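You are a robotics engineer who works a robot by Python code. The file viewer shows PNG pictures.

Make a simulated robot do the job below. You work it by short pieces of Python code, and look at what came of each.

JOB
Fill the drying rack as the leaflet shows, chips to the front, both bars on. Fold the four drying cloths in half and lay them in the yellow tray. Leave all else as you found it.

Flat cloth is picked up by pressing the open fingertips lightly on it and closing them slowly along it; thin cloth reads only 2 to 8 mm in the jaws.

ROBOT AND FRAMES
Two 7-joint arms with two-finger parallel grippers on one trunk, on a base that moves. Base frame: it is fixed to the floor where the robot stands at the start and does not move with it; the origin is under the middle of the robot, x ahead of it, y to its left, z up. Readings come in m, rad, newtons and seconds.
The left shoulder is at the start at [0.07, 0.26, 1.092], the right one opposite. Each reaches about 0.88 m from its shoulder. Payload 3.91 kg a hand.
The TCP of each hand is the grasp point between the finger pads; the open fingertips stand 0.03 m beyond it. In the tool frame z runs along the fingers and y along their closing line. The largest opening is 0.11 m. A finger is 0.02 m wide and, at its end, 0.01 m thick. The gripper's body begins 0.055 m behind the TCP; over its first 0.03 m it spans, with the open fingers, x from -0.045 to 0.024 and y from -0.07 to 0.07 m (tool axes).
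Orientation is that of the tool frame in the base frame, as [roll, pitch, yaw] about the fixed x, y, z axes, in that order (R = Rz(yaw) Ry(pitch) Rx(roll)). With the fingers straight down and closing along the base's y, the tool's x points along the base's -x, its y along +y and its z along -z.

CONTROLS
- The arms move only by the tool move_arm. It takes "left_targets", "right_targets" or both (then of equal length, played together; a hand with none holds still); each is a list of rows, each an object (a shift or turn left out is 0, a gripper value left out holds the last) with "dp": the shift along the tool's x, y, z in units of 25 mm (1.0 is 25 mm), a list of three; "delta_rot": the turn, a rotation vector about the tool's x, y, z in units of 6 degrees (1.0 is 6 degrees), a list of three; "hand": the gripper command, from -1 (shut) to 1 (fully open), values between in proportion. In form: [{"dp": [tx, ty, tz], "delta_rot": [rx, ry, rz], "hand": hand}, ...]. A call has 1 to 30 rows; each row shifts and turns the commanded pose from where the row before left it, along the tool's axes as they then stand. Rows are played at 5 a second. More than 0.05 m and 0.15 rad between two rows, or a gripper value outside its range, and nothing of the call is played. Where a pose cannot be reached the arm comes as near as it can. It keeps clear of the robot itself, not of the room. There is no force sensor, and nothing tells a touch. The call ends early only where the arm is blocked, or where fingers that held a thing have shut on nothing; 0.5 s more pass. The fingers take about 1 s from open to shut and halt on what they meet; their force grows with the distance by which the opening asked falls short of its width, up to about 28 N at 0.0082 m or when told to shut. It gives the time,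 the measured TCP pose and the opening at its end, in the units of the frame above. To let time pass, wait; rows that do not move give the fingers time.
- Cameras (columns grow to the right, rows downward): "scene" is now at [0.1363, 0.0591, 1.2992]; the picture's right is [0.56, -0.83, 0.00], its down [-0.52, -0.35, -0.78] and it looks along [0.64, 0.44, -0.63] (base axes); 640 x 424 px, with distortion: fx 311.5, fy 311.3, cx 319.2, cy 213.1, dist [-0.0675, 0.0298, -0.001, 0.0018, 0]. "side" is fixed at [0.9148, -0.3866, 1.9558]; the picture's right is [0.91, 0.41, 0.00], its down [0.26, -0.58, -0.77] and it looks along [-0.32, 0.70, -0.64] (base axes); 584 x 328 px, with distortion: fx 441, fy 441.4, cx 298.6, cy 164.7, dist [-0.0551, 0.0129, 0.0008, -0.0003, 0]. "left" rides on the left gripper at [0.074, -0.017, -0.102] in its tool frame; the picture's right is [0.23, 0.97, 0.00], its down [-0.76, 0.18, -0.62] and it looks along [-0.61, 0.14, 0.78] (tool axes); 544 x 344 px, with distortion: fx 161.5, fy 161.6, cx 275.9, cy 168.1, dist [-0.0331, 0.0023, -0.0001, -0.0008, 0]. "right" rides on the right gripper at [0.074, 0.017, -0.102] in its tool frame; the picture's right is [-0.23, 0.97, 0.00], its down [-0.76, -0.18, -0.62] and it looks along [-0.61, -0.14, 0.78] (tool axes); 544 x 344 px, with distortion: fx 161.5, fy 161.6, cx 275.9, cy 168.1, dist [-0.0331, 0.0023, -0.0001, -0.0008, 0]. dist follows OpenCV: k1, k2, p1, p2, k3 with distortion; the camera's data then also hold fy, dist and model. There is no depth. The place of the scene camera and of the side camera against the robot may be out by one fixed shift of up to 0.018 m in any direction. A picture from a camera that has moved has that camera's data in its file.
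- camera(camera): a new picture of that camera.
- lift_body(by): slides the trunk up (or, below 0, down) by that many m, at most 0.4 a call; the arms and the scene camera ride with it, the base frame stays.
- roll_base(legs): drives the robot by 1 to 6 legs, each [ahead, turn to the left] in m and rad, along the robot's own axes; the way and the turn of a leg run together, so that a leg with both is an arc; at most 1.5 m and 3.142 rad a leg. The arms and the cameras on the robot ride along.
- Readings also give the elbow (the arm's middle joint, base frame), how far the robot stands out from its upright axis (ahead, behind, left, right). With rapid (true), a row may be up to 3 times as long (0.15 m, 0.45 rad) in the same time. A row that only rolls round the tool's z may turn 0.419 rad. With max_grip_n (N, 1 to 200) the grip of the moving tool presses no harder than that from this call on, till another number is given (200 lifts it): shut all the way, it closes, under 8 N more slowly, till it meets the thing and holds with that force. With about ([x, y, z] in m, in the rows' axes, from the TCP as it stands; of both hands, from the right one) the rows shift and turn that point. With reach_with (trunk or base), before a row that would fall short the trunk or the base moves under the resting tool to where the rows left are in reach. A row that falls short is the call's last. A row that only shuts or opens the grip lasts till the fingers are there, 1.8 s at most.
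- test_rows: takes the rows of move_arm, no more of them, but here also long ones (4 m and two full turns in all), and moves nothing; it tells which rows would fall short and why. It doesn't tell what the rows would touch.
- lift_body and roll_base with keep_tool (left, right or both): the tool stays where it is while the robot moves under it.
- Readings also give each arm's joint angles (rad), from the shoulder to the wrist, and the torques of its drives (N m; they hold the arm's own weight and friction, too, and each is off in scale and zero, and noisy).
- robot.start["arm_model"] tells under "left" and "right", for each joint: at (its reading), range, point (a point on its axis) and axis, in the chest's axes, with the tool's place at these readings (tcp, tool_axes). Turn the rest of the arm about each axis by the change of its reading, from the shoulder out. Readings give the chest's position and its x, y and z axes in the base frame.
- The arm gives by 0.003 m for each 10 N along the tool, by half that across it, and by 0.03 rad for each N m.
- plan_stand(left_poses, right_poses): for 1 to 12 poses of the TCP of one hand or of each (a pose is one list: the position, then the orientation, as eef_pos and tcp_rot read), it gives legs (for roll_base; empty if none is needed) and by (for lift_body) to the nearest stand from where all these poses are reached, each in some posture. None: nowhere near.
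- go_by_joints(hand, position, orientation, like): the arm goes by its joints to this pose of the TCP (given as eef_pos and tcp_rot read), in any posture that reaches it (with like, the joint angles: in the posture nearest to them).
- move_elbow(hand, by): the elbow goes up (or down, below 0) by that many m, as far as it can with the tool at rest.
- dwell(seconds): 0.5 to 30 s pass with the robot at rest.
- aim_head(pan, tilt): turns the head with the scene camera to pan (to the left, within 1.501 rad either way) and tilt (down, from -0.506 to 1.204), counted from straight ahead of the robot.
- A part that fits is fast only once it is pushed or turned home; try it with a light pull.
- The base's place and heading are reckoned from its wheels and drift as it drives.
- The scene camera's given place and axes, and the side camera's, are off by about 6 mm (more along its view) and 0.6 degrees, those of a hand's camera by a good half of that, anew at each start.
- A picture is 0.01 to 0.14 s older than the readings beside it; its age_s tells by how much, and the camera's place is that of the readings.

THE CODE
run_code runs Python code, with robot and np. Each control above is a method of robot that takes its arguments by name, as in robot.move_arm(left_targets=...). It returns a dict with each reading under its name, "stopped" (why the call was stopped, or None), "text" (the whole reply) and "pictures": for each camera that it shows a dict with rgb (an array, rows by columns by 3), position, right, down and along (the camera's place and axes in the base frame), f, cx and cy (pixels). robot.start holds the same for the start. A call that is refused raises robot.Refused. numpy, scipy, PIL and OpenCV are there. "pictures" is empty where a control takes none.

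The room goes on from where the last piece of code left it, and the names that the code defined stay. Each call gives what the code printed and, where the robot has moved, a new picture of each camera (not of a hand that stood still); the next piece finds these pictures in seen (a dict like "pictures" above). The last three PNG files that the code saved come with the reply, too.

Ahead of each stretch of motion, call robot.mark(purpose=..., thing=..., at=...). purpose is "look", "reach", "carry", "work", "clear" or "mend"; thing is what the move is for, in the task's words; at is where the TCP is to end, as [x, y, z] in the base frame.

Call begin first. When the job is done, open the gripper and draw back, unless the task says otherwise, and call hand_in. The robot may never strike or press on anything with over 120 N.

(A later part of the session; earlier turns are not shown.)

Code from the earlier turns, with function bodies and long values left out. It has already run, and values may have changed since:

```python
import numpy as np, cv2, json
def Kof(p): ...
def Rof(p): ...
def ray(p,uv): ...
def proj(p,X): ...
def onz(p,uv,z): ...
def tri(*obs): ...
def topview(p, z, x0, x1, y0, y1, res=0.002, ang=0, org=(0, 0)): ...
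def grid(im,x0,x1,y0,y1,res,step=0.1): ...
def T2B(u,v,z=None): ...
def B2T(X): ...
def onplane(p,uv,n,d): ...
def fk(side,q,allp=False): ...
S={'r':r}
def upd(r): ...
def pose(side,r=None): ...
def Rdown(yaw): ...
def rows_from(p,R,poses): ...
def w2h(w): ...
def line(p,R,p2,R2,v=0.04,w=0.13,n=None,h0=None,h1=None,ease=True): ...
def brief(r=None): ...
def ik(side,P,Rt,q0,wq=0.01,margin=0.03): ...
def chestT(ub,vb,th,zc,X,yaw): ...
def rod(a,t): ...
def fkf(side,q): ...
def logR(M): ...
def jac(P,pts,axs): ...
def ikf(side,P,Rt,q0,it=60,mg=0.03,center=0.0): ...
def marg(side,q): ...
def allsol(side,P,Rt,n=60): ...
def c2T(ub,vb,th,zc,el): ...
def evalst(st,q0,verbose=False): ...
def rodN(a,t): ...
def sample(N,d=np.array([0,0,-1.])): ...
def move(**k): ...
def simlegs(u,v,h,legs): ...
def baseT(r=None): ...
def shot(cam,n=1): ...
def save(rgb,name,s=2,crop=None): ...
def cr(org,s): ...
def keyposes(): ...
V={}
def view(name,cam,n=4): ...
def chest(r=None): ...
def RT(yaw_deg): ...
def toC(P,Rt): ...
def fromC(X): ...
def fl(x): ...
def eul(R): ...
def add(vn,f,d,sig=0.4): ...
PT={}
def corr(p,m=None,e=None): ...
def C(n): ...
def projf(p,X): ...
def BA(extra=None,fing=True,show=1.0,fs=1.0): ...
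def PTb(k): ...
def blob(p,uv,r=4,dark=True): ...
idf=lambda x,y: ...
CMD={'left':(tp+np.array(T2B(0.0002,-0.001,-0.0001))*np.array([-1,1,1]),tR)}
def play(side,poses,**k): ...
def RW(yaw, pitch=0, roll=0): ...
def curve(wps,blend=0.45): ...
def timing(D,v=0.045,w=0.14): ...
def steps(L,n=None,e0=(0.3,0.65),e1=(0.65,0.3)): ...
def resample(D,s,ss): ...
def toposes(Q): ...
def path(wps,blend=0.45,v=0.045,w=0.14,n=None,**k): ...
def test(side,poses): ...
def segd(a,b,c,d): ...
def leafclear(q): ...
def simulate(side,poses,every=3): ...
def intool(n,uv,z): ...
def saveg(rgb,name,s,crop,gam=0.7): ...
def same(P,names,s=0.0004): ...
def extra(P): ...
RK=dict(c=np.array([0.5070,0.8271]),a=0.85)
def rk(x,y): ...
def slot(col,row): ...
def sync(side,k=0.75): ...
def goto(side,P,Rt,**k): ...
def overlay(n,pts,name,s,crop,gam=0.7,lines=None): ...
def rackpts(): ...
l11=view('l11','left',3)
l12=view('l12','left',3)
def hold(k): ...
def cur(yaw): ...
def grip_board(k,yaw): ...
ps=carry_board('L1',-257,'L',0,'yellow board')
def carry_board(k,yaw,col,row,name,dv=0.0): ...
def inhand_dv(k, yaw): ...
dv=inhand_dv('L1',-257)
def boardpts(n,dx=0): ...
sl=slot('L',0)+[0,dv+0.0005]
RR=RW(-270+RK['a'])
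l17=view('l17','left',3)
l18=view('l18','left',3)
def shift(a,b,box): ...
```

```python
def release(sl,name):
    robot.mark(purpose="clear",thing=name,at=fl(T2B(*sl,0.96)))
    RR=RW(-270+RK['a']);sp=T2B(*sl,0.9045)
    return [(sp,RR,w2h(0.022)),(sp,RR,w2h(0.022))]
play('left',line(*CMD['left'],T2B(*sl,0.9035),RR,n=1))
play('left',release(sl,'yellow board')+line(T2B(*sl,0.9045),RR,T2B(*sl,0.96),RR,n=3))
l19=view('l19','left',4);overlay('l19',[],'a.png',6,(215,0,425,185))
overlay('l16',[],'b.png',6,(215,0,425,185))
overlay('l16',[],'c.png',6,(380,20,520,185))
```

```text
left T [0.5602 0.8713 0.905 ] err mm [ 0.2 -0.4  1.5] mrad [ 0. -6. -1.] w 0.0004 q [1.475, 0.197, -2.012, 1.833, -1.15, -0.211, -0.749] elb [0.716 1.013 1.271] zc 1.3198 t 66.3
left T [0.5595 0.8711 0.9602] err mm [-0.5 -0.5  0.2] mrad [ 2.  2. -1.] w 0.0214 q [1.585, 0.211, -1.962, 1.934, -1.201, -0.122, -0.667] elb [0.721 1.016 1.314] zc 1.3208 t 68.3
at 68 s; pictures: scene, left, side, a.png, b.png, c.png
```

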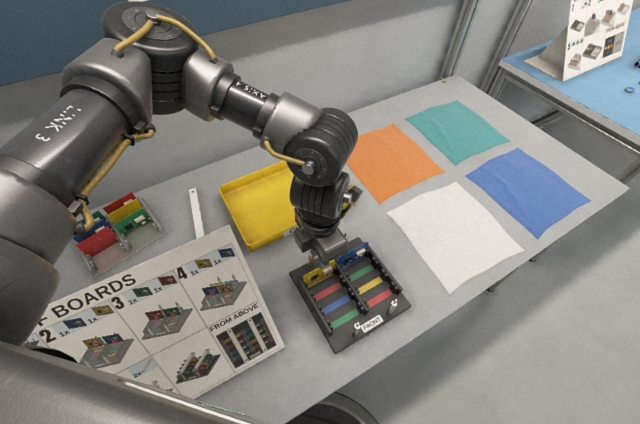

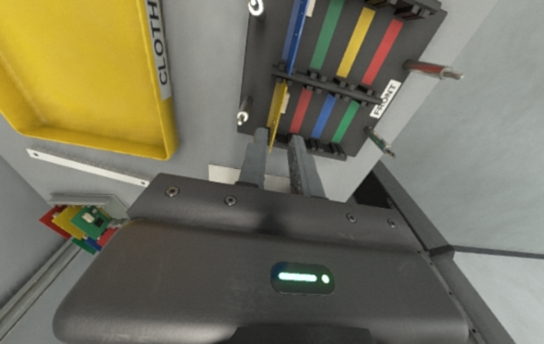

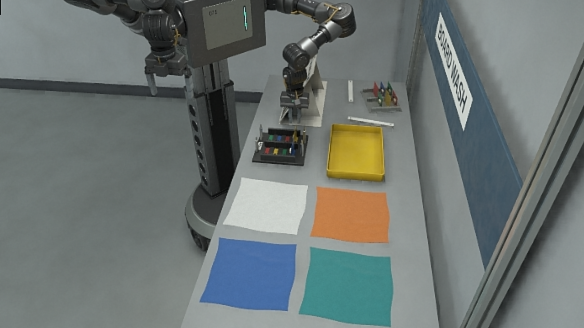

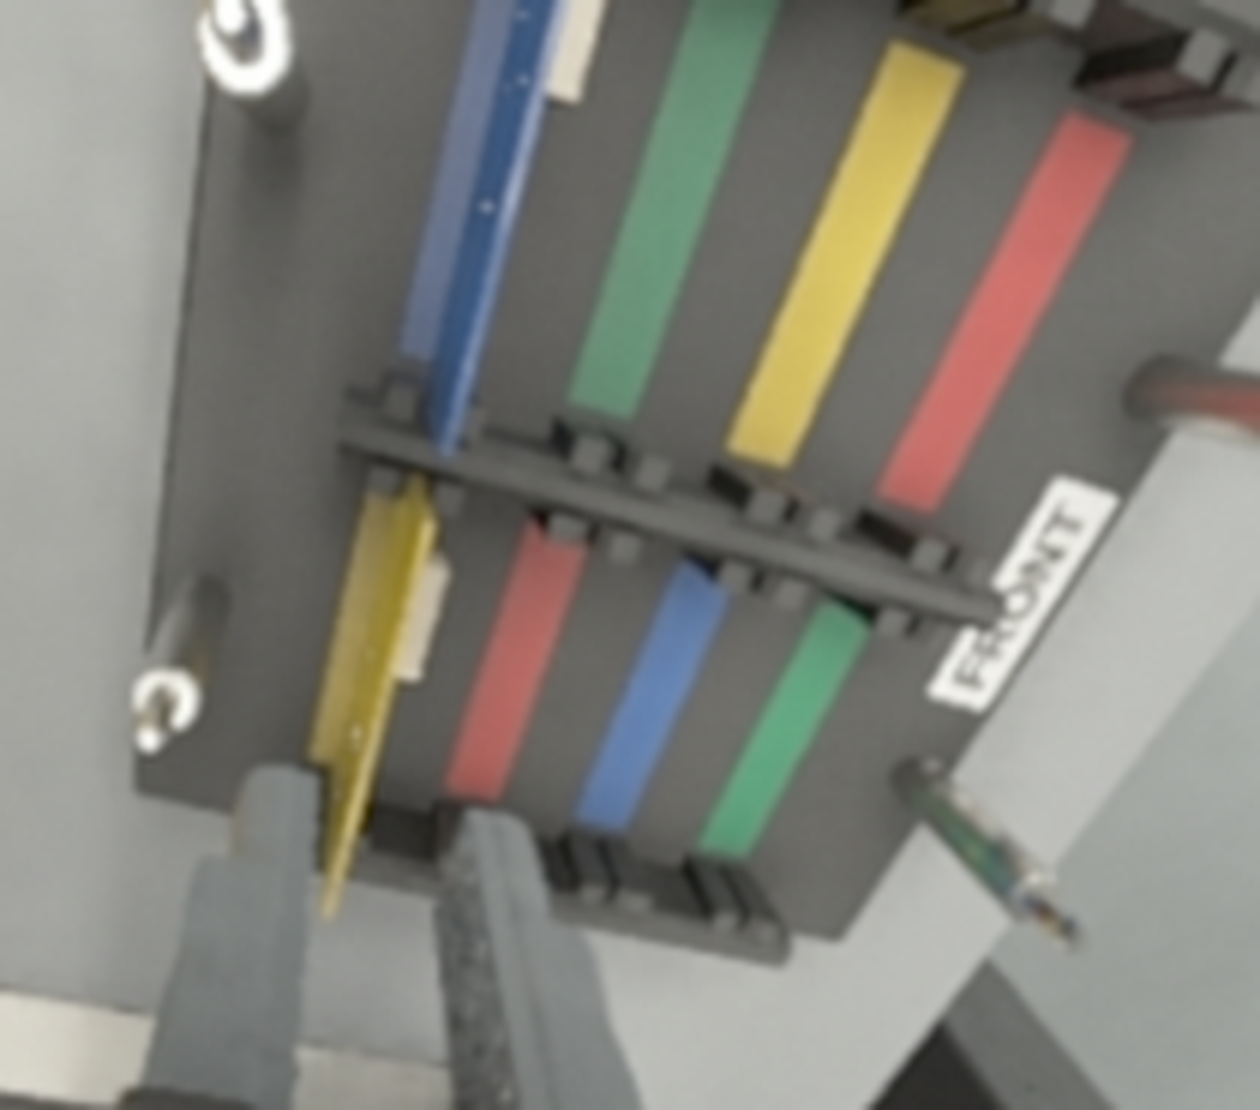

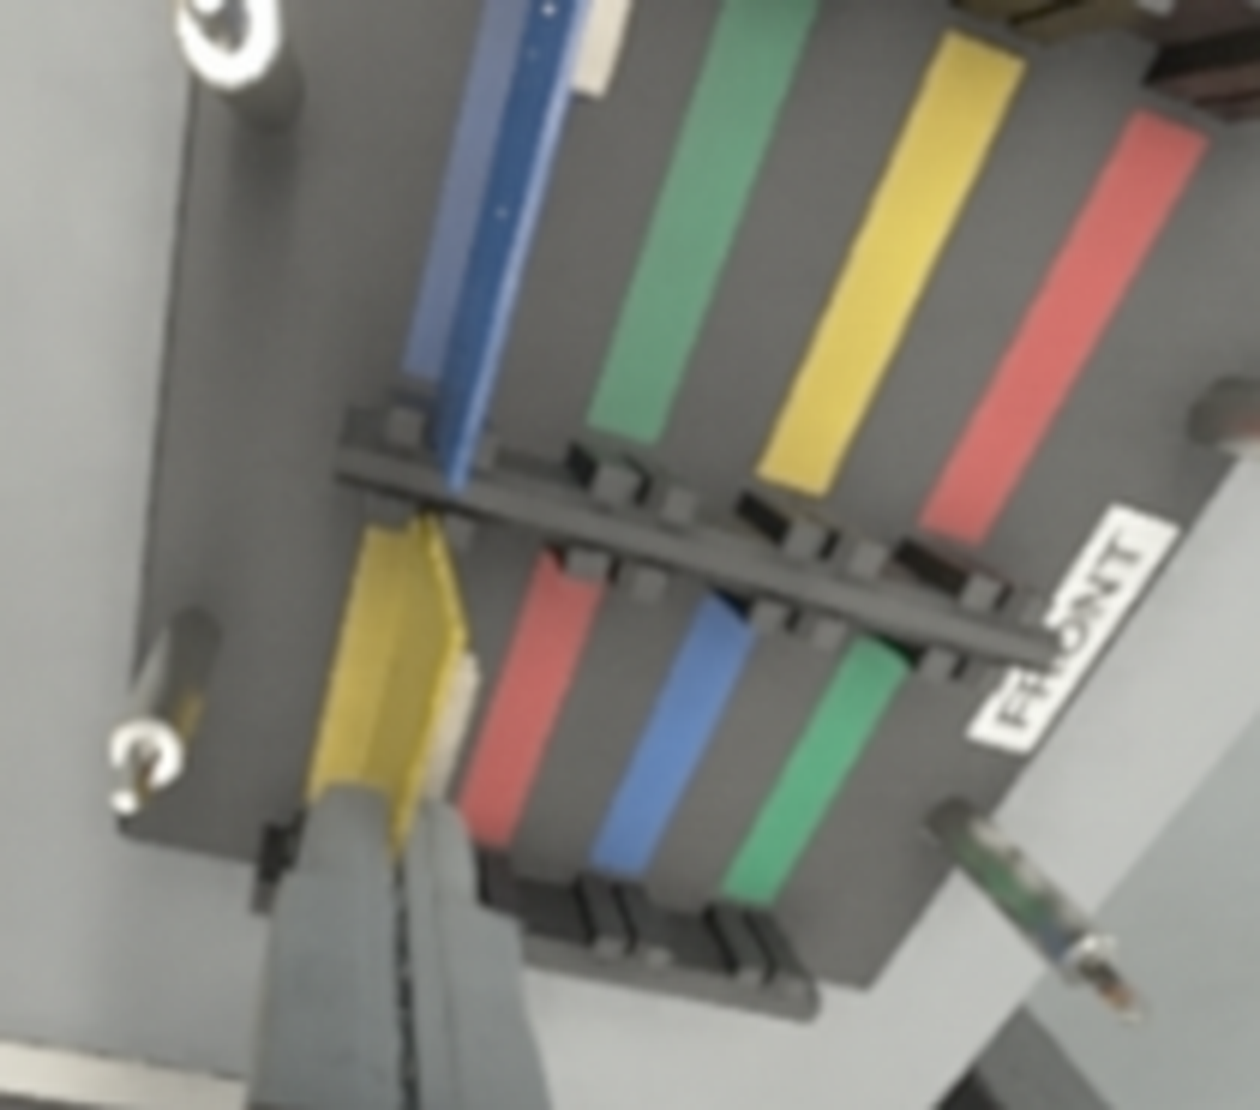

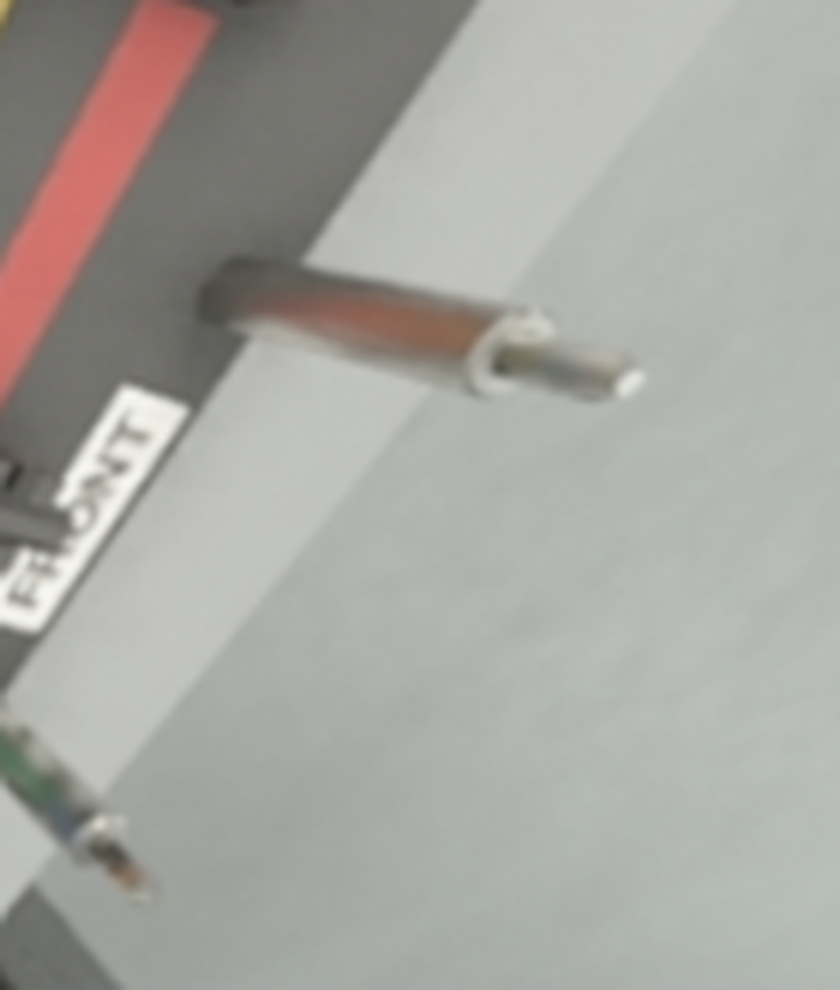

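```python
f=cr((215,0),6)
add('l19',f,{'sBR':(244,42),'pBR':(229,8),'sBL':(166,701),'pBL':(148,738),'kBL':(134,790),'kFL':(840,940),'aBR':(1060,474),'aFR':(1120,497),'aFL':(976,713),'aBL':(924,696),'sFL':(1028,897),'pFL':(1072,936),'tBl':(447,454),
   'rM2':(592,452),'rM3':(652,471),'rM4':(765,504),'rM5':(822,522),'rM6':(930,552),'rR6':(1203,55)},0.4)
add('l16',f,{'sBR':(228,28),'sBL':(146,754),'pBL':(124,800),'kBL':(118,830),'kFL':(868,990),'aBR':(1118,502),'aFR':(1181,525),'aFL':(1022,754),'aBL':(965,736),'sFL':(1088,957),'pFL':(1133,1010),'tBl':(456,491),
   'rM2':(615,482),'rM3':(678,503),'rM4':(803,538),'rM5':(866,557),'rM6':(981,590)},0.4)
add('l16',cr((380,20),6),{'sFR':(508,352),'pFR':(629,381)},0.4)
a=cr((215,25),7)
add('l14',a,{'tBl':(391,892),'rM4':(700,868),'rM5':(750,880),'rM6':(850,902)},0.4)
add('l18',a,{'tBl':(563,464),'rM2':(778,434),'rM3':(869,462),'rM4':(1038,512),'rM5':(1123,535),'sBL':(125,811)},0.4)
add('l8',cr((230,40),8),{'rM4':(632,755),'rM5':(686,770),'rM6':(792,790),'rM3':(524,730)},0.5)
sdv=BA(extra)
for k in ['tBl','sBR','sFR','sBL','sFL','pBR','pFR','pBL','pFL','aBR','rR0','rM2','rM3','rM4','rM5','rM6','hFR','R2l','b1a','b2a','b2b']:print(k,B2T(PT[k]),(sdv[k]*1000).round(1))
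z=PT['tBl'][2];A=B2T(onz(C('l19'),f(436,515),z));B=B2T(onz(C('l19'),f(327,917),z));print(A,B,np.linalg.norm(A-B))
```

```text
rms px 0.32 fing [[0.8, 0.3], [0.5, 2.3], [-0.6, -0.4], [-0.6, 1.0], [1.9, -0.1], [-0.7, -0.8], [-0.8, 0.4], [-0.1, -0.1]]
left [-0.0021  0.0007  0.0005 -0.0102  0.005  -0.0036] +- [0.0003 0.0005 0.0008 0.0016 0.0012 0.0014]
scene [-0.0049 -0.0034 -0.0022  0.0063  0.0058 -0.0018] +- [0.0024 0.0028 0.0017 0.0038 0.0032 0.0019]
big [('l4', 'pBL', [0.4, -1.4]), ('l4', 'kBL', [-1.1, 0.5]), ('l5', 'pBR', [0.9, -1.2]), ('l7', 'L2r', [1.6, 0.0]), ('l8', 'rR0', [-1.1, 0.4]), ('l8', 'pFR', [0.9, 1.0]), ('l8', 'pBL', [0.2, 1.5]), ('l15', 'L2r', [-0.1, 1.0])]
tBl [0.5597 0.8237 0.8869] [0.5 0.5 1.7]
sBR [0.5993 0.7836 0.8888] [0.4 0.4 1. ]
sFR [0.415  0.7808 0.8892] [0.8 0.5 1. ]
sBL [0.5983 0.8738 0.8887] [0.4 0.6 1.1]
sFL [0.4145 0.8709 0.8888] [0.8 0.6 1. ]
pBR [0.5995 0.7829 0.9068] [0.4 0.4 1. ]
pFR [0.4153 0.7805 0.9068] [0.8 0.6 1. ]
pBL [0.5985 0.8734 0.9067] [0.4 0.5 1. ]
pFL [0.4158 0.8702 0.906 ] [0.8 0.6 1. ]
aBR [0.4218 0.8004 0.8279] [0.7 0.5 1.1]
rR0 [0.5679 0.744  0.8586] [0.5 0.4 1.1]
rM2 [0.53   0.8203 0.8561] [2.1 0.5 6.7]
rM3 [0.5185 0.8202 0.8583] [1.  0.4 2.6]
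rM4 [0.4947 0.8199 0.8584] [0.8 0.4 1.7]
rM5 [0.4831 0.8196 0.8596] [0.9 0.4 1.6]
rM6 [0.4596 0.8191 0.8596] [1.1 0.5 1.7]
hFR [0.8729 1.1558 0.8233] [0.6 0.7 1.5]
R2l [0.9082 1.2602 0.8845] [0.4 0.4 1. ]
b1a [0.7827 1.2439 0.8306] [0.4 0.4 1.1]
b2a [0.7868 1.0856 0.8305] [0.4 0.8 1.1]
b2b [0.9677 1.0571 0.8307] [0.8 0.7 1.1]
[0.5589 0.8324 0.8869] [0.5589 0.9145 0.8869] 0.0821195700745322
at 68 s; pictures: none, as the robot has not moved
```

```python
def fetch_board(k,yaw,name,y0=None):
    h=hold(k);y0=-270+RK['a'] if y0 is None else y0;c=cur(y0)
    robot.mark(purpose="reach",thing=name,at=fl(T2B(*h,0.8985)))
    W=[c]+([[c[0],c[1],0.965,y0,0,0]] if c[2]<0.95 else [])
    W+=[[0.83,min(c[1]+0.06,0.9),0.975,y0+(yaw-y0)*0.4,0,0],[*h,0.955,yaw,0,0],[*h,0.94,yaw,0,0]]
    bl=([0.02] if c[2]<0.95 else [])+[0.45,0.015]
    a=path(W,blend=bl,v=0.048,w=0.147,e0=(0.4,0.75),e1=(0.75,0.45))
    b=path([[*h,0.94,yaw,0,0],[*h,0.8985,yaw,0,0]],n=3,e0=(),e1=(0.5,))
    return a+b
def close_here(side='left'):
    P,Rr=CMD[side];return play(side,[(P,Rr,-1)])
def pick_and_bring(k,yaw,col,row,name,vn):
    ps=fetch_board(k,yaw,name);test('left',ps)
    r=play('left',ps)
    a,b=pose('left')
    if r['stopped'] or np.linalg.norm(a-CMD['left'][0])>0.0025: print('CHECK');return None
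    close_here();dv=inhand_dv(k,yaw);print('dv',round(dv,4),'zg',pose('left')[0][2]);view(vn+'g','left',1)
    ps=carry_board(k,yaw,col,row,name,dv);test('left',ps);play('left',ps)
    view(vn,'left',3);overlay(vn,rackpts()+boardpts(vn,dv),'a.png',7,(215,25,385,195));return dv
def rackpts():
    o=[T2B(*rk(0.054-0.036*r+d,y),0.8586) for r in range(4) for d in(-0.006,0.006) for y in(-0.0832,-0.0068,0.0068,0.0832)]
    return o+[T2B(*rk(x,y),z) for x in(-0.092,0.092) for y in(-0.045,0.045) for z in(0.8888,0.9067)]
RK.update(c=np.array([0.5067,0.8269]),a=0.8)
dv=pick_and_bring('R2',-257,'R',1,'green board','l20')
```

```text
17 every row is in reach
left T [0.9187 1.2223 0.8984] err mm [-0.8 -0.2 -0.1] mrad [-0.  2. -4.] w 0.0214 q [1.501, 1.15, -2.115, 1.356, -0.97, 0.096, -1.909] elb [0.774 1.358 1.294] zc 1.3219 t 72.2
left T [0.9195 1.2224 0.8992] err mm [ 0.  -0.1  0.7] mrad [ 0. -1.  5.] w 0.0004 q [1.503, 1.152, -2.114, 1.356, -0.972, 0.093, -1.902] elb [0.774 1.358 1.294] zc 1.3219 t 72.8
dv -0.0001 zg 0.8992
22 every row is in reach
left T [0.5249 0.7807 0.9391] err mm [-0.5 -1.4  0.1] mrad [2. 0. 0.] w 0.0004 q [1.552, -0.035, -1.995, 1.569, -1.148, -0.016, -0.757] elb [0.657 0.948 1.303] zc 1.3224 t 77.7
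at 78 s; pictures: scene, left, side, a.png
```

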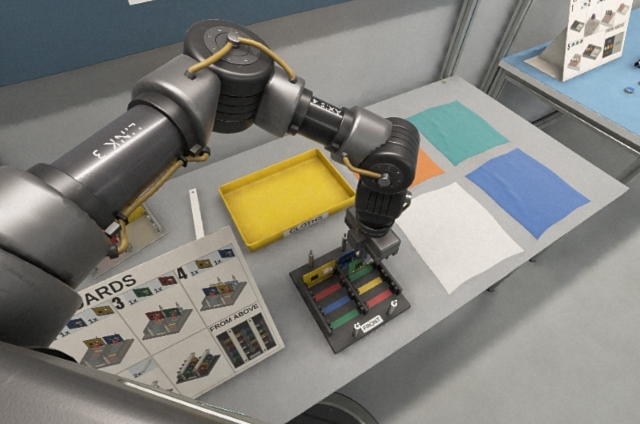

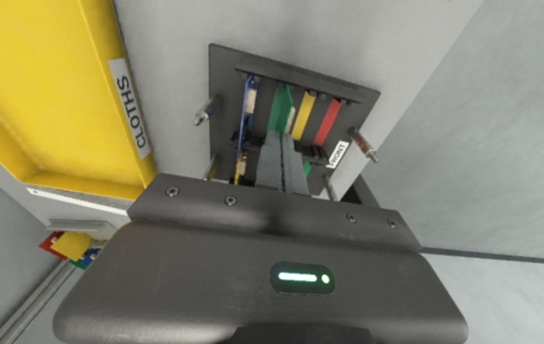

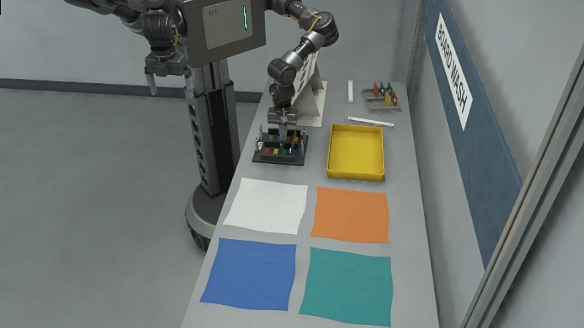

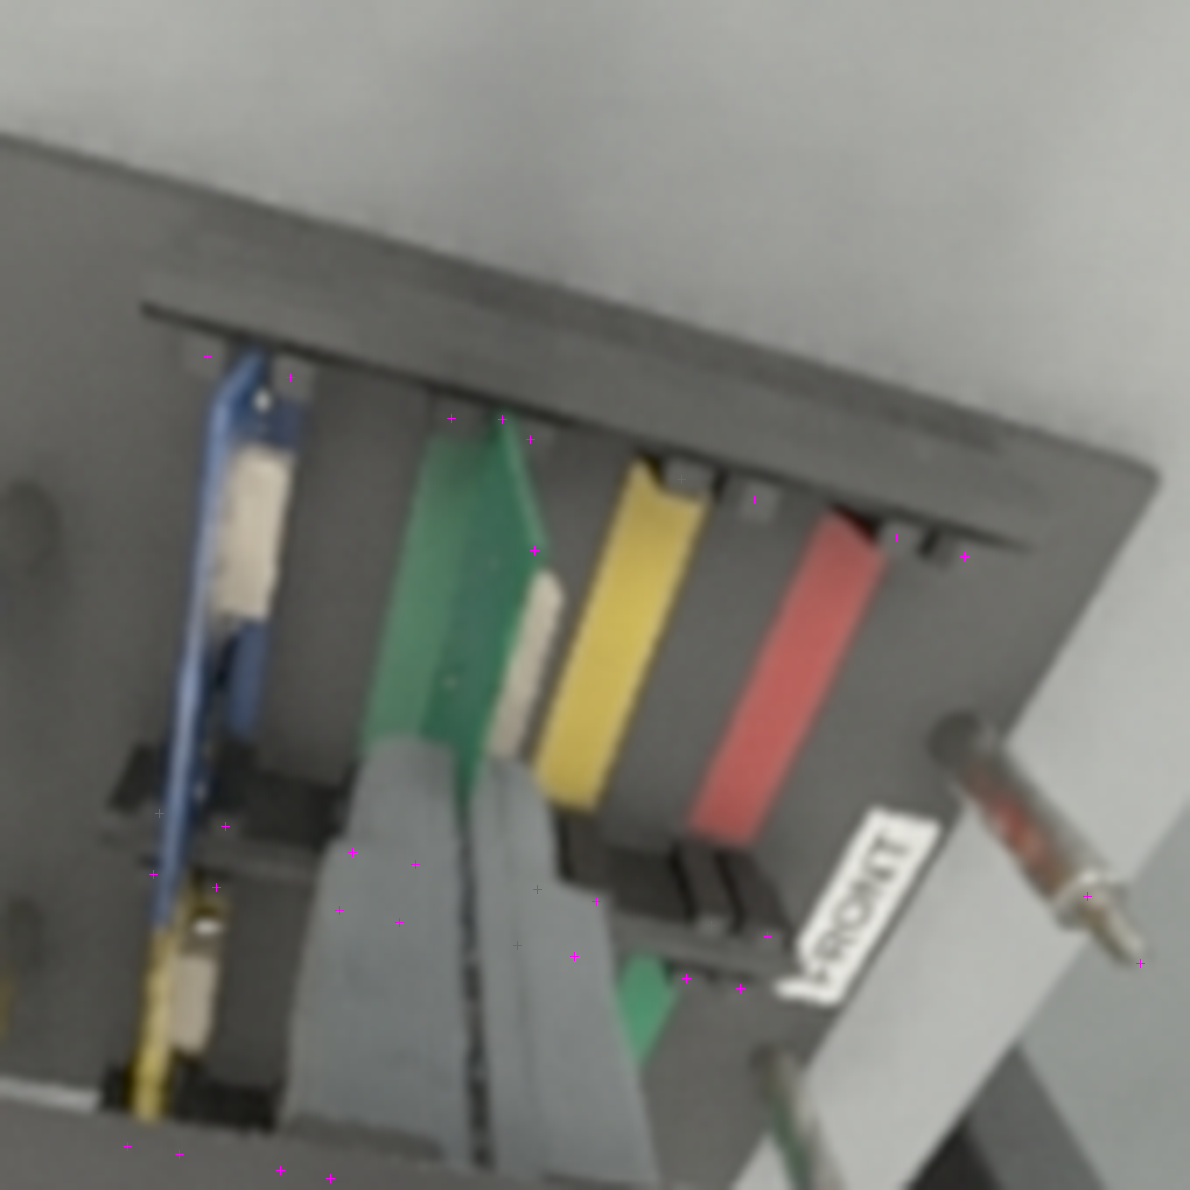

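```python
def possync(k=0.6,side='left'):
    p,R=CMD[side];a,b=pose(side);d=k*(a-p);d[2]=0;CMD[side]=(p+d,R)
possync()
sl=slot('R',1)+[0,dv];RR=RW(-270+RK['a'])
ps=line(*CMD['left'],T2B(*sl,0.934),RR,n=1)+line(T2B(*sl,0.934),RR,T2B(*sl,0.903),RR,n=4)
play('left',ps);print(S['r']['left_joint torques']);la=view('l21','left',2)
robot.mark(purpose="work",thing="green board",at=fl(T2B(*sl,0.905)))
goto('left',T2B(*sl,0.895),RR,n=2);print(S['r']['left_joint torques']);lb=view('l22','left',2)
print('label shift',shift(la,lb,(320,100,400,170)),'board',shift(la,lb,(280,100,298,128)))
```

```text
left T [0.5253 0.7818 0.9062] err mm [-0.  -0.3  3.2] mrad [ 0. -2.  0.] w 0.0004 q [1.489, -0.047, -2.033, 1.508, -1.11, -0.054, -0.801] elb [0.653 0.947 1.278] zc 1.3226 t 79.0
[13.87, -1.85, 6.43, 0.21, 0.12, 0.15, 0.03]
left T [0.5252 0.7816 0.906 ] err mm [-0.2 -0.4 11. ] mrad [ 0. -4.  0.] w 0.0004 q [1.487, -0.051, -2.033, 1.499, -1.112, -0.052, -0.806] elb [0.652 0.946 1.278] zc 1.3227 t 79.8
[8.91, -1.92, 2.74, -0.11, 0.63, -0.14, 0.07]
label shift [0.07 0.25] board [-0.01  0.09]
at 80 s; pictures: scene, left, side
```

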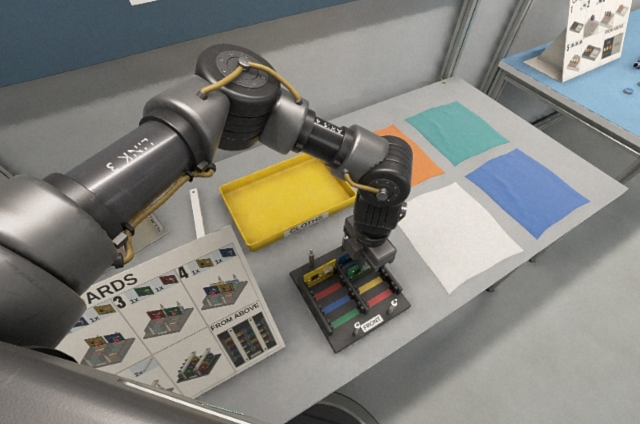

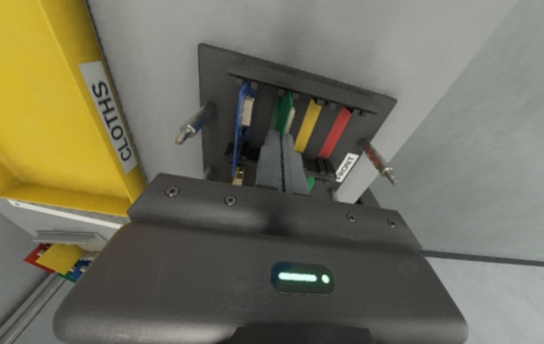

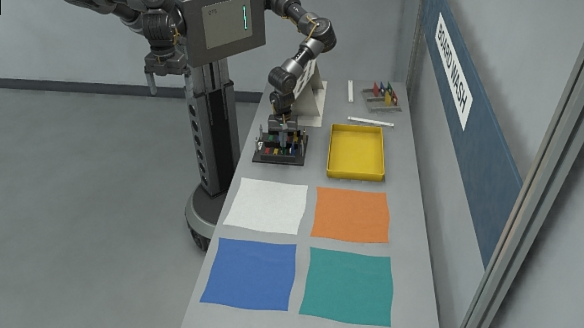

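```python
def let_go(sl,name,unload=False):
    robot.mark(purpose="clear",thing=name,at=fl(T2B(*sl,0.96)))
    RR=RW(-270+RK['a']);sp=T2B(*sl,0.9052)
    return play('left',([(sp,RR)] if unload else [])+[(sp,RR,w2h(0.022)),(sp,RR,w2h(0.022))]+line(sp,RR,T2B(*sl,0.96),RR,n=3))
let_go(sl,'green board',True)
view('l23','left',2);overlay('l23',[],'b.png',5,(180,30,420,215))
dv=pick_and_bring('L2',-77,'L',1,'red board','l24')
```

```text
left T [0.5254 0.7818 0.9603] err mm [ 0.1 -0.2  0.3] mrad [ 0. -6. -2.] w 0.0225 q [1.585, -0.023, -1.96, 1.609, -1.183, -0.003, -0.735] elb [0.661 0.951 1.316] zc 1.3224 t 81.8
28 every row is in reach
left T [0.8994 1.3105 0.8987] err mm [-0.   0.9  0.2] mrad [ 3. -3.  2.] w 0.0225 q [1.337, 1.37, -1.89, 1.428, -1.021, 0.026, 1.068] elb [0.74  1.433 1.287] zc 1.3203 t 87.8
left T [0.8992 1.3106 0.8988] err mm [-0.2  1.   0.3] mrad [ 3. -3. -0.] w 0.0004 q [1.337, 1.37, -1.888, 1.428, -1.021, 0.024, 1.068] elb [0.74  1.433 1.287] zc 1.3203 t 88.6
dv -0.001 zg 0.8988
31 every row is in reach
left T [0.5244 0.8703 0.9397] err mm [ 0.3 -0.8  0.7] mrad [ 2. -2.  3.] w 0.0004 q [1.576, 0.115, -2.032, 1.948, -1.14, -0.159, -0.56] elb [0.698 0.987 1.308] zc 1.3194 t 95.7
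at 96 s; pictures: scene, left, side, b.png, a.png
```

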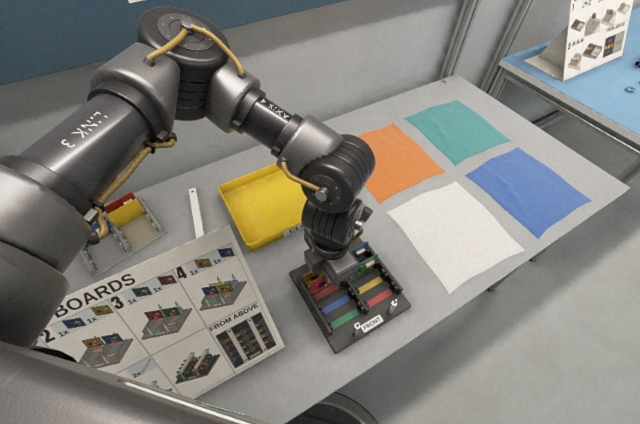

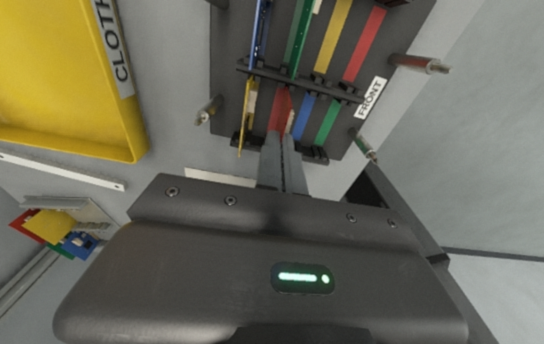

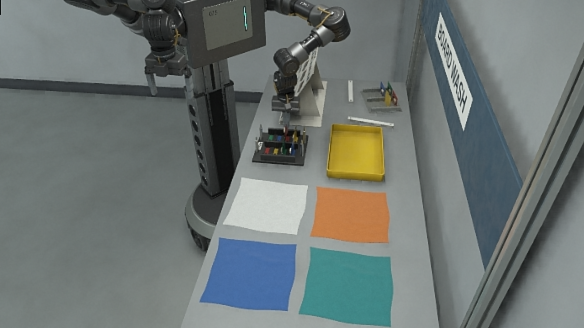

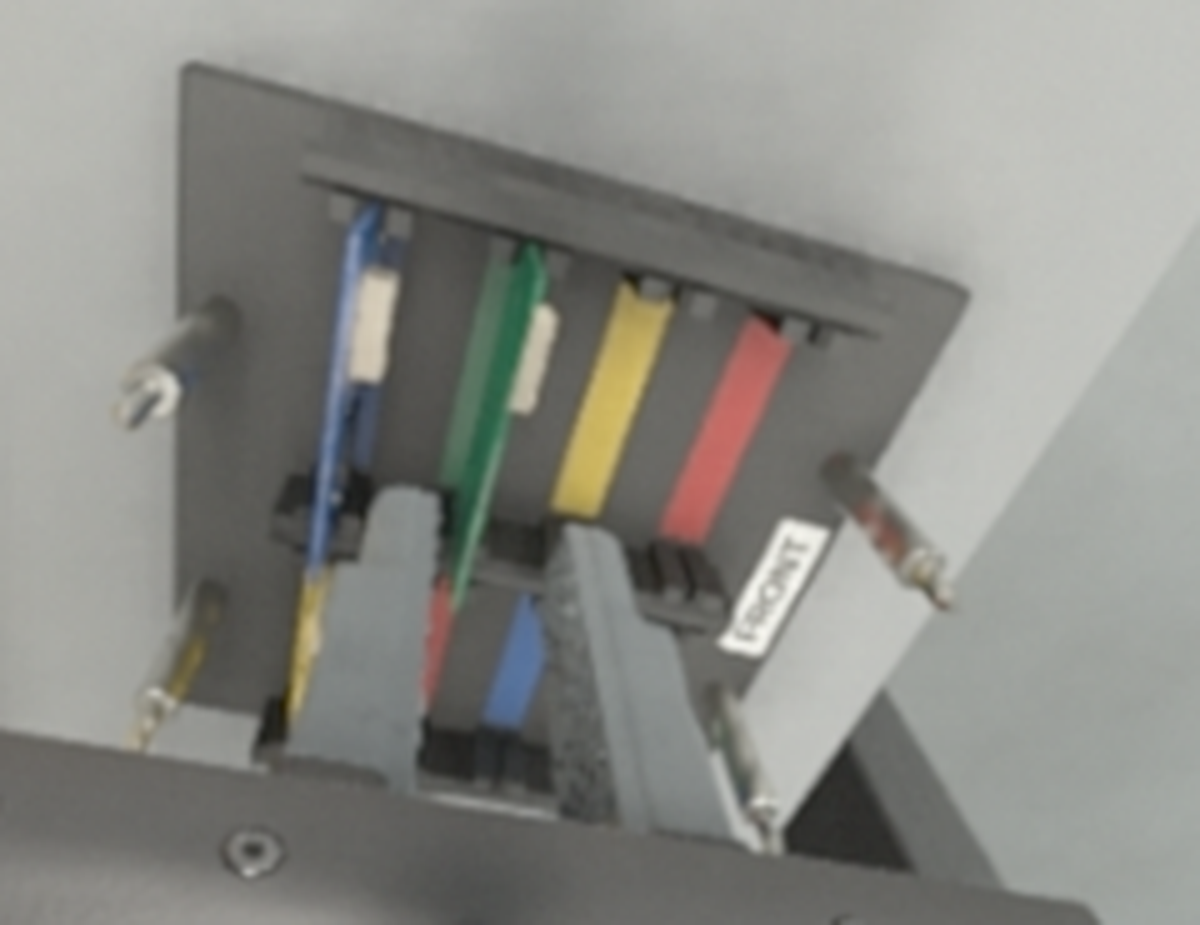

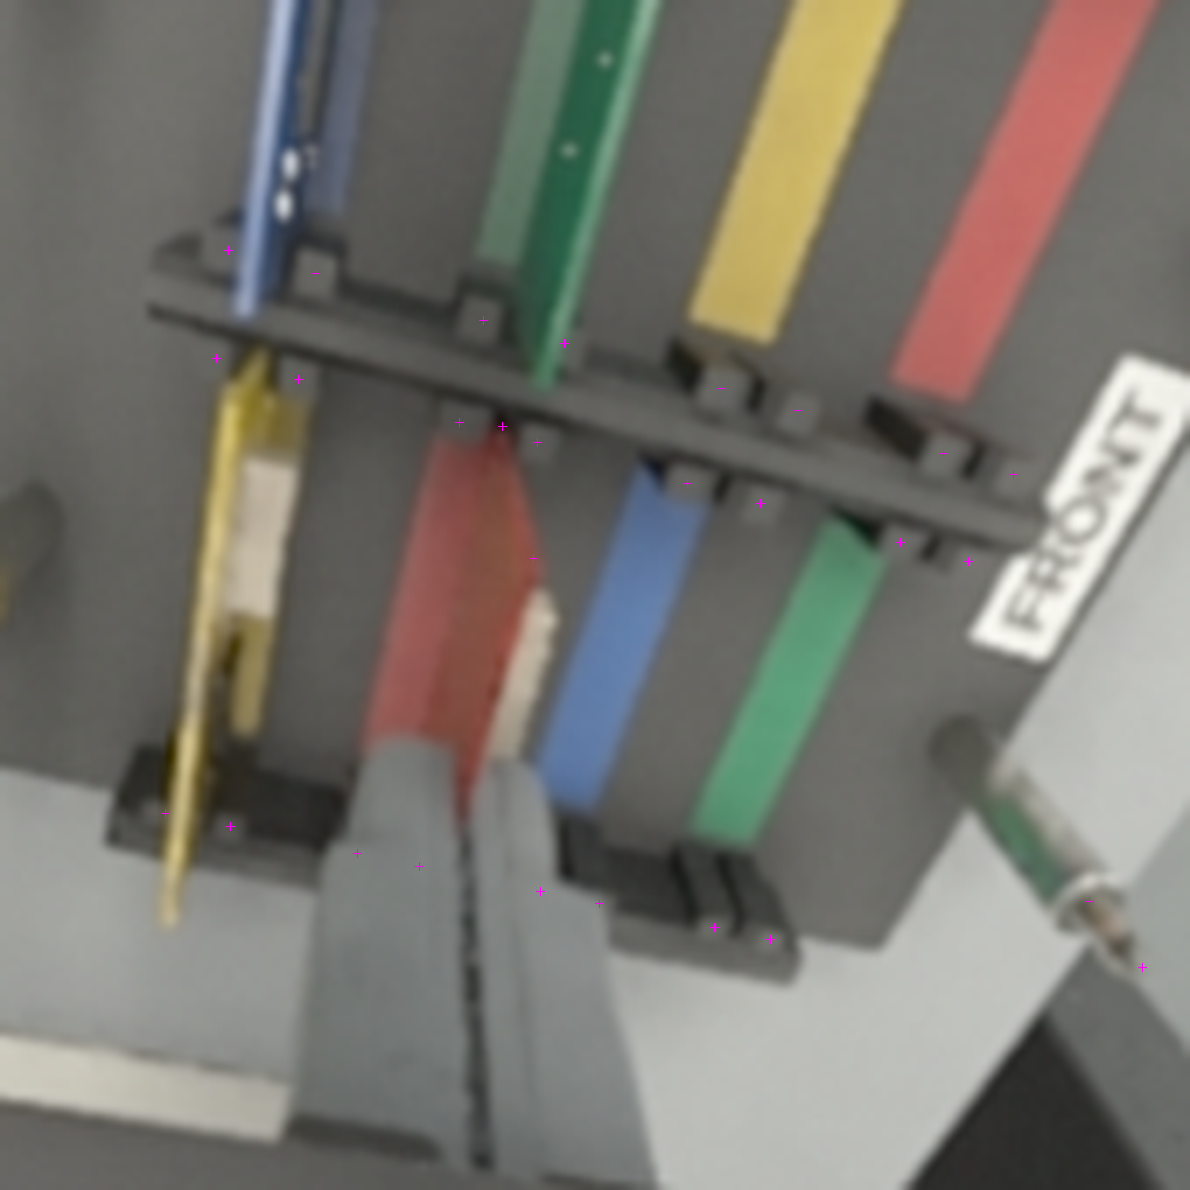

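```python
def carry_board(k,yaw,col,row,name,dv=0.0):
    h=hold(k);sl=slot(col,row)+[0,dv+0.0005];y1=-270+RK['a']
    robot.mark(purpose="carry",thing=name,at=fl(T2B(*sl,0.905)))
    up=path([[*h,0.8985,yaw,0,0],[*h,0.962,yaw,0,0]],n=3,e0=(0.5,),e1=())
    rest=path([[*h,0.962,yaw,0,0],[*h,0.99,yaw+(y1-yaw)*0.01,0,0],[0.83,min(sl[1]+0.06,0.9),1.0,yaw+(y1-yaw)*0.62,0,0],[*sl,1.0,y1,0,0],[*sl,0.988,y1,0,0]],blend=[0.025,0.45,0.012],v=0.048,w=0.149,e0=(0.75,),e1=(0.75,0.45))
    down=path([[*sl,0.988,y1,0,0],[*sl,0.939,y1,0,0]],n=3 if len(rest)<25 else 2,e0=(),e1=(0.6,))
    return up+rest+down
def insert(col,row,dv,name,zg):
    possync()
    sl=slot(col,row)+[0,dv];RR=RW(-270+RK['a'])
    r=play('left',line(*CMD['left'],T2B(*sl,0.934),RR,n=1)+line(T2B(*sl,0.934),RR,T2B(*sl,0.9035),RR,n=4))
    z=pose('left')[0][2];print('seat - grasp',round(z-zg,4))
    if r['stopped'] or z-zg>0.0082: print('NOT SEATED');return False
    let_go(sl,name);return True
if insert('L',1,dv,'red board',0.8988):
    view('l25','left',2);overlay('l25',[],'b.png',5,(180,0,420,185))
    dv=pick_and_bring('R3',-77,'R',2,'yellow board','l26')
```

```text
left T [0.5244 0.8706 0.9057] err mm [ 0.4 -0.5  2.2] mrad [-2. -4.  3.] w 0.0004 q [1.504, 0.108, -2.066, 1.885, -1.108, -0.216, -0.614] elb [0.696 0.987 1.28 ] zc 1.3194 t 97.0
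seat - grasp 0.0069
left T [0.5243 0.8714 0.9611] err mm [0.2 0.3 1.1] mrad [-3. -6.  3.] w 0.0214 q [1.618, 0.12, -2.012, 1.99, -1.154, -0.134, -0.527] elb [0.7   0.989 1.326] zc 1.3214 t 98.5
28 every row is in reach
left T [0.9535 1.2317 0.8995] err mm [-0.9  1.2  1. ] mrad [ 4.  1. -0.] w 0.0214 q [1.353, 1.115, -1.866, 1.126, -1.087, 0.115, 1.045] elb [0.776 1.346 1.271] zc 1.3212 t 104.6
left T [0.9542 1.2318 0.8994] err mm [-0.1  1.3  0.9] mrad [ 2. -1.  2.] w 0.0004 q [1.353, 1.115, -1.864, 1.126, -1.086, 0.113, 1.047] elb [0.775 1.346 1.271] zc 1.3212 t 105.5
dv -0.0013 zg 0.8994
30 every row is in reach
left T [0.4895 0.7808 0.939 ] err mm [ 0.1 -0.1  0. ] mrad [ 0. -0.  2.] w 0.0004 q [1.599, -0.113, -2.051, 1.623, -1.086, 0.003, -0.63] elb [0.635 0.93  1.315] zc 1.3182 t 112.0
at 112 s; pictures: scene, left, side, b.png, a.png
```

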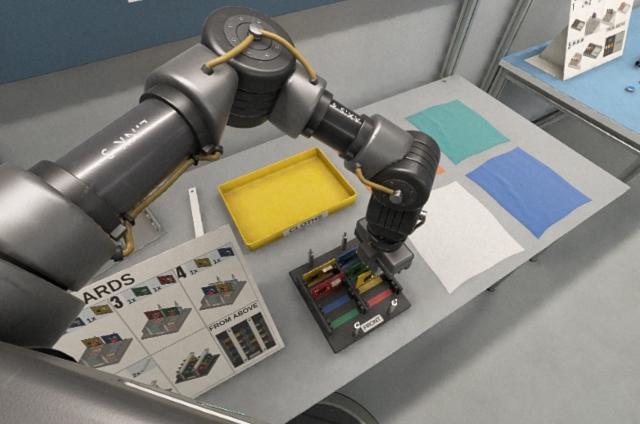

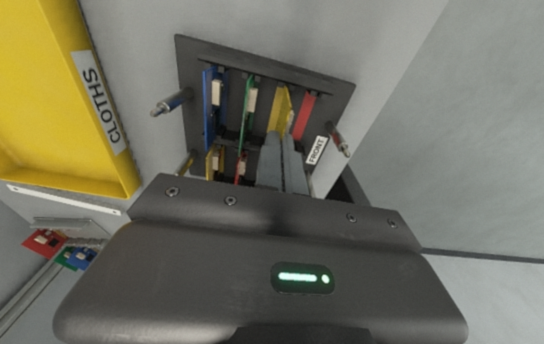

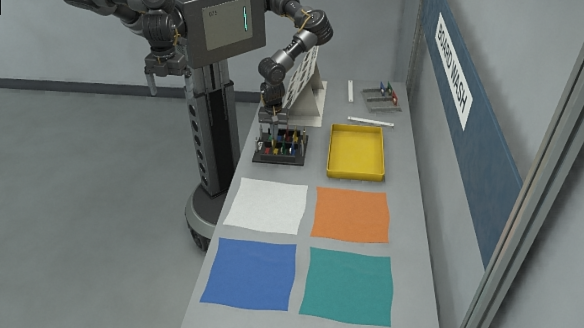

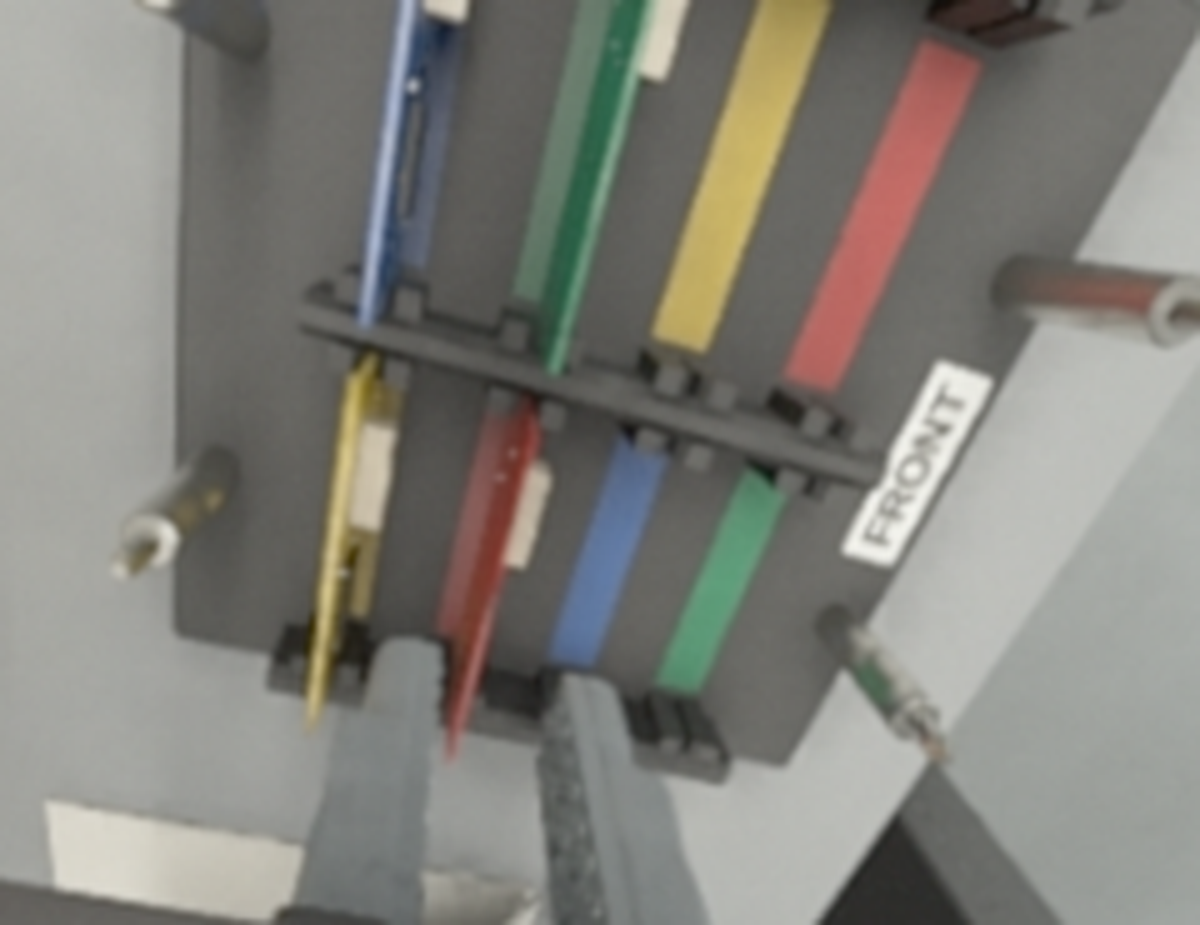

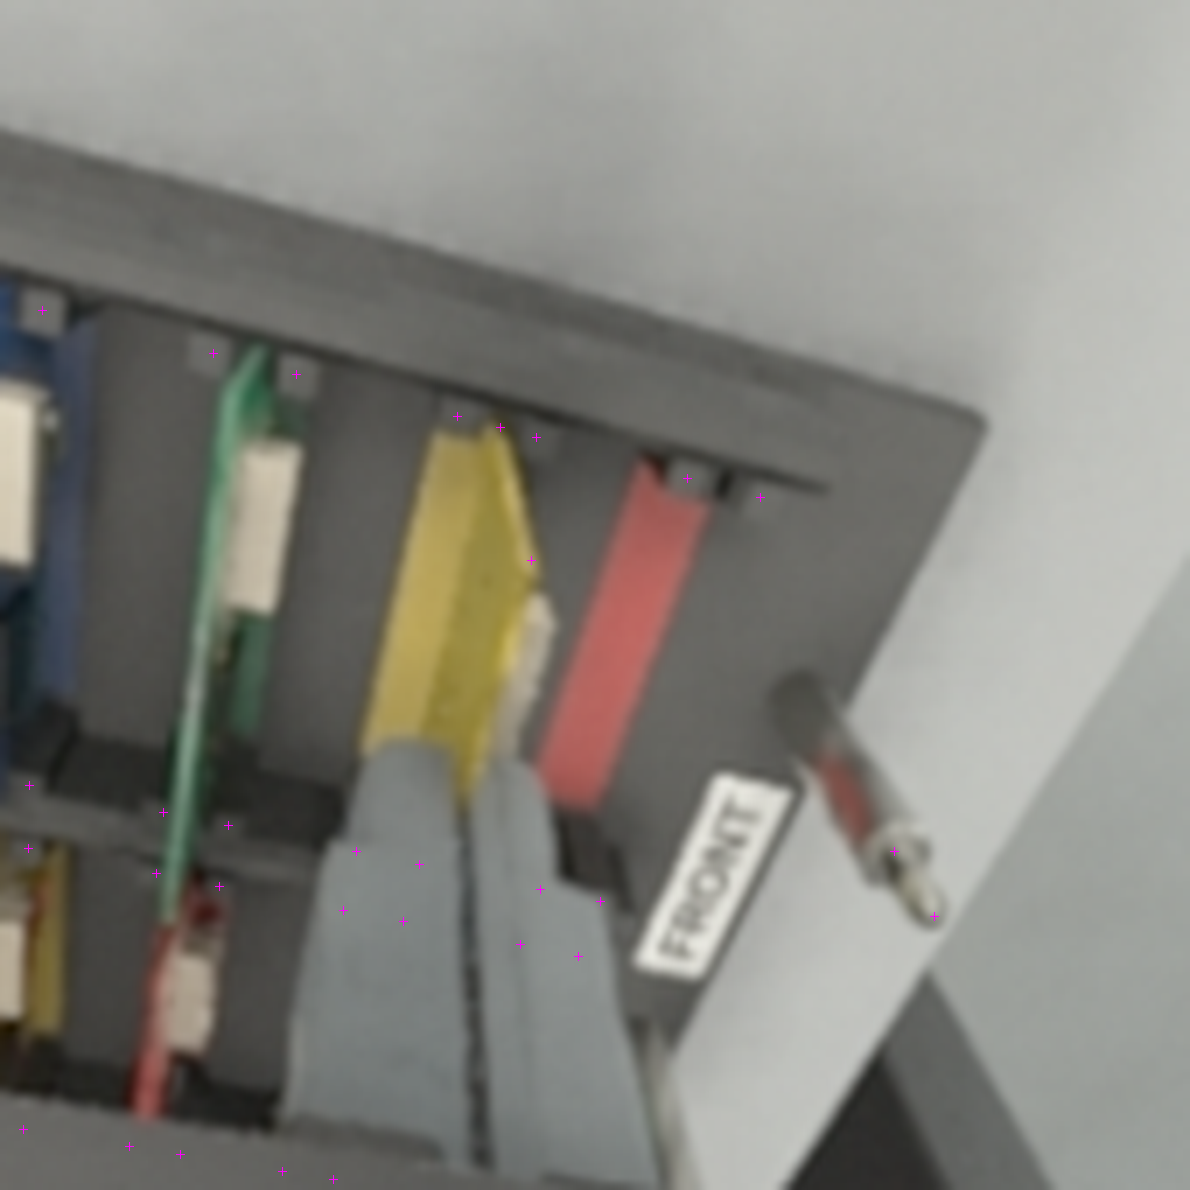

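```python
if insert('R',2,dv,'yellow board',0.8994):
    view('l27','left',2);overlay('l27',[],'b.png',5,(140,20,380,215))
    p,R=CMD['left'];CMD['left']=(p+[0,0,0.0006],R)
    dv=pick_and_bring('L3',-257,'L',2,'blue board','l28')
```

```text
left T [0.4894 0.7795 0.9062] err mm [ 0.1 -0.8  2.7] mrad [-5. -2.  2.] w 0.0004 q [1.541, -0.136, -2.112, 1.559, -1.031, -0.028, -0.665] elb [0.628 0.927 1.293] zc 1.3205 t 113.3
seat - grasp 0.0068
left T [0.4892 0.7801 0.9606] err mm [-0.2 -0.2  0.6] mrad [-5. -4.  0.] w 0.0225 q [1.642, -0.11, -2.033, 1.658, -1.096, 0.026, -0.604] elb [0.635 0.931 1.333] zc 1.3203 t 114.8
22 every row is in reach
left T [0.933  1.3193 0.8979] err mm [-1.2  1.6 -0.6] mrad [ 0. -2.  2.] w 0.0225 q [1.536, 1.283, -2.211, 1.264, -0.918, 0.178, -2.101] elb [0.755 1.406 1.297] zc 1.3204 t 119.8
left T [0.9336 1.3194 0.8978] err mm [-0.7  1.8 -0.7] mrad [ 1. -3.  3.] w 0.0004 q [1.536, 1.283, -2.21, 1.264, -0.916, 0.176, -2.1] elb [0.755 1.406 1.297] zc 1.3204 t 120.6
dv 0.0019 zg 0.8978
23 every row is in reach
left T [0.4876 0.8741 0.9381] err mm [-0.5  0.1 -0.9] mrad [ 2. -6.  3.] w 0.0004 q [1.532, 0.047, -1.991, 1.986, -1.201, -0.202, -0.449] elb [0.68  0.969 1.294] zc 1.3211 t 125.6
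at 126 s; pictures: scene, left, side, b.png, a.png
```

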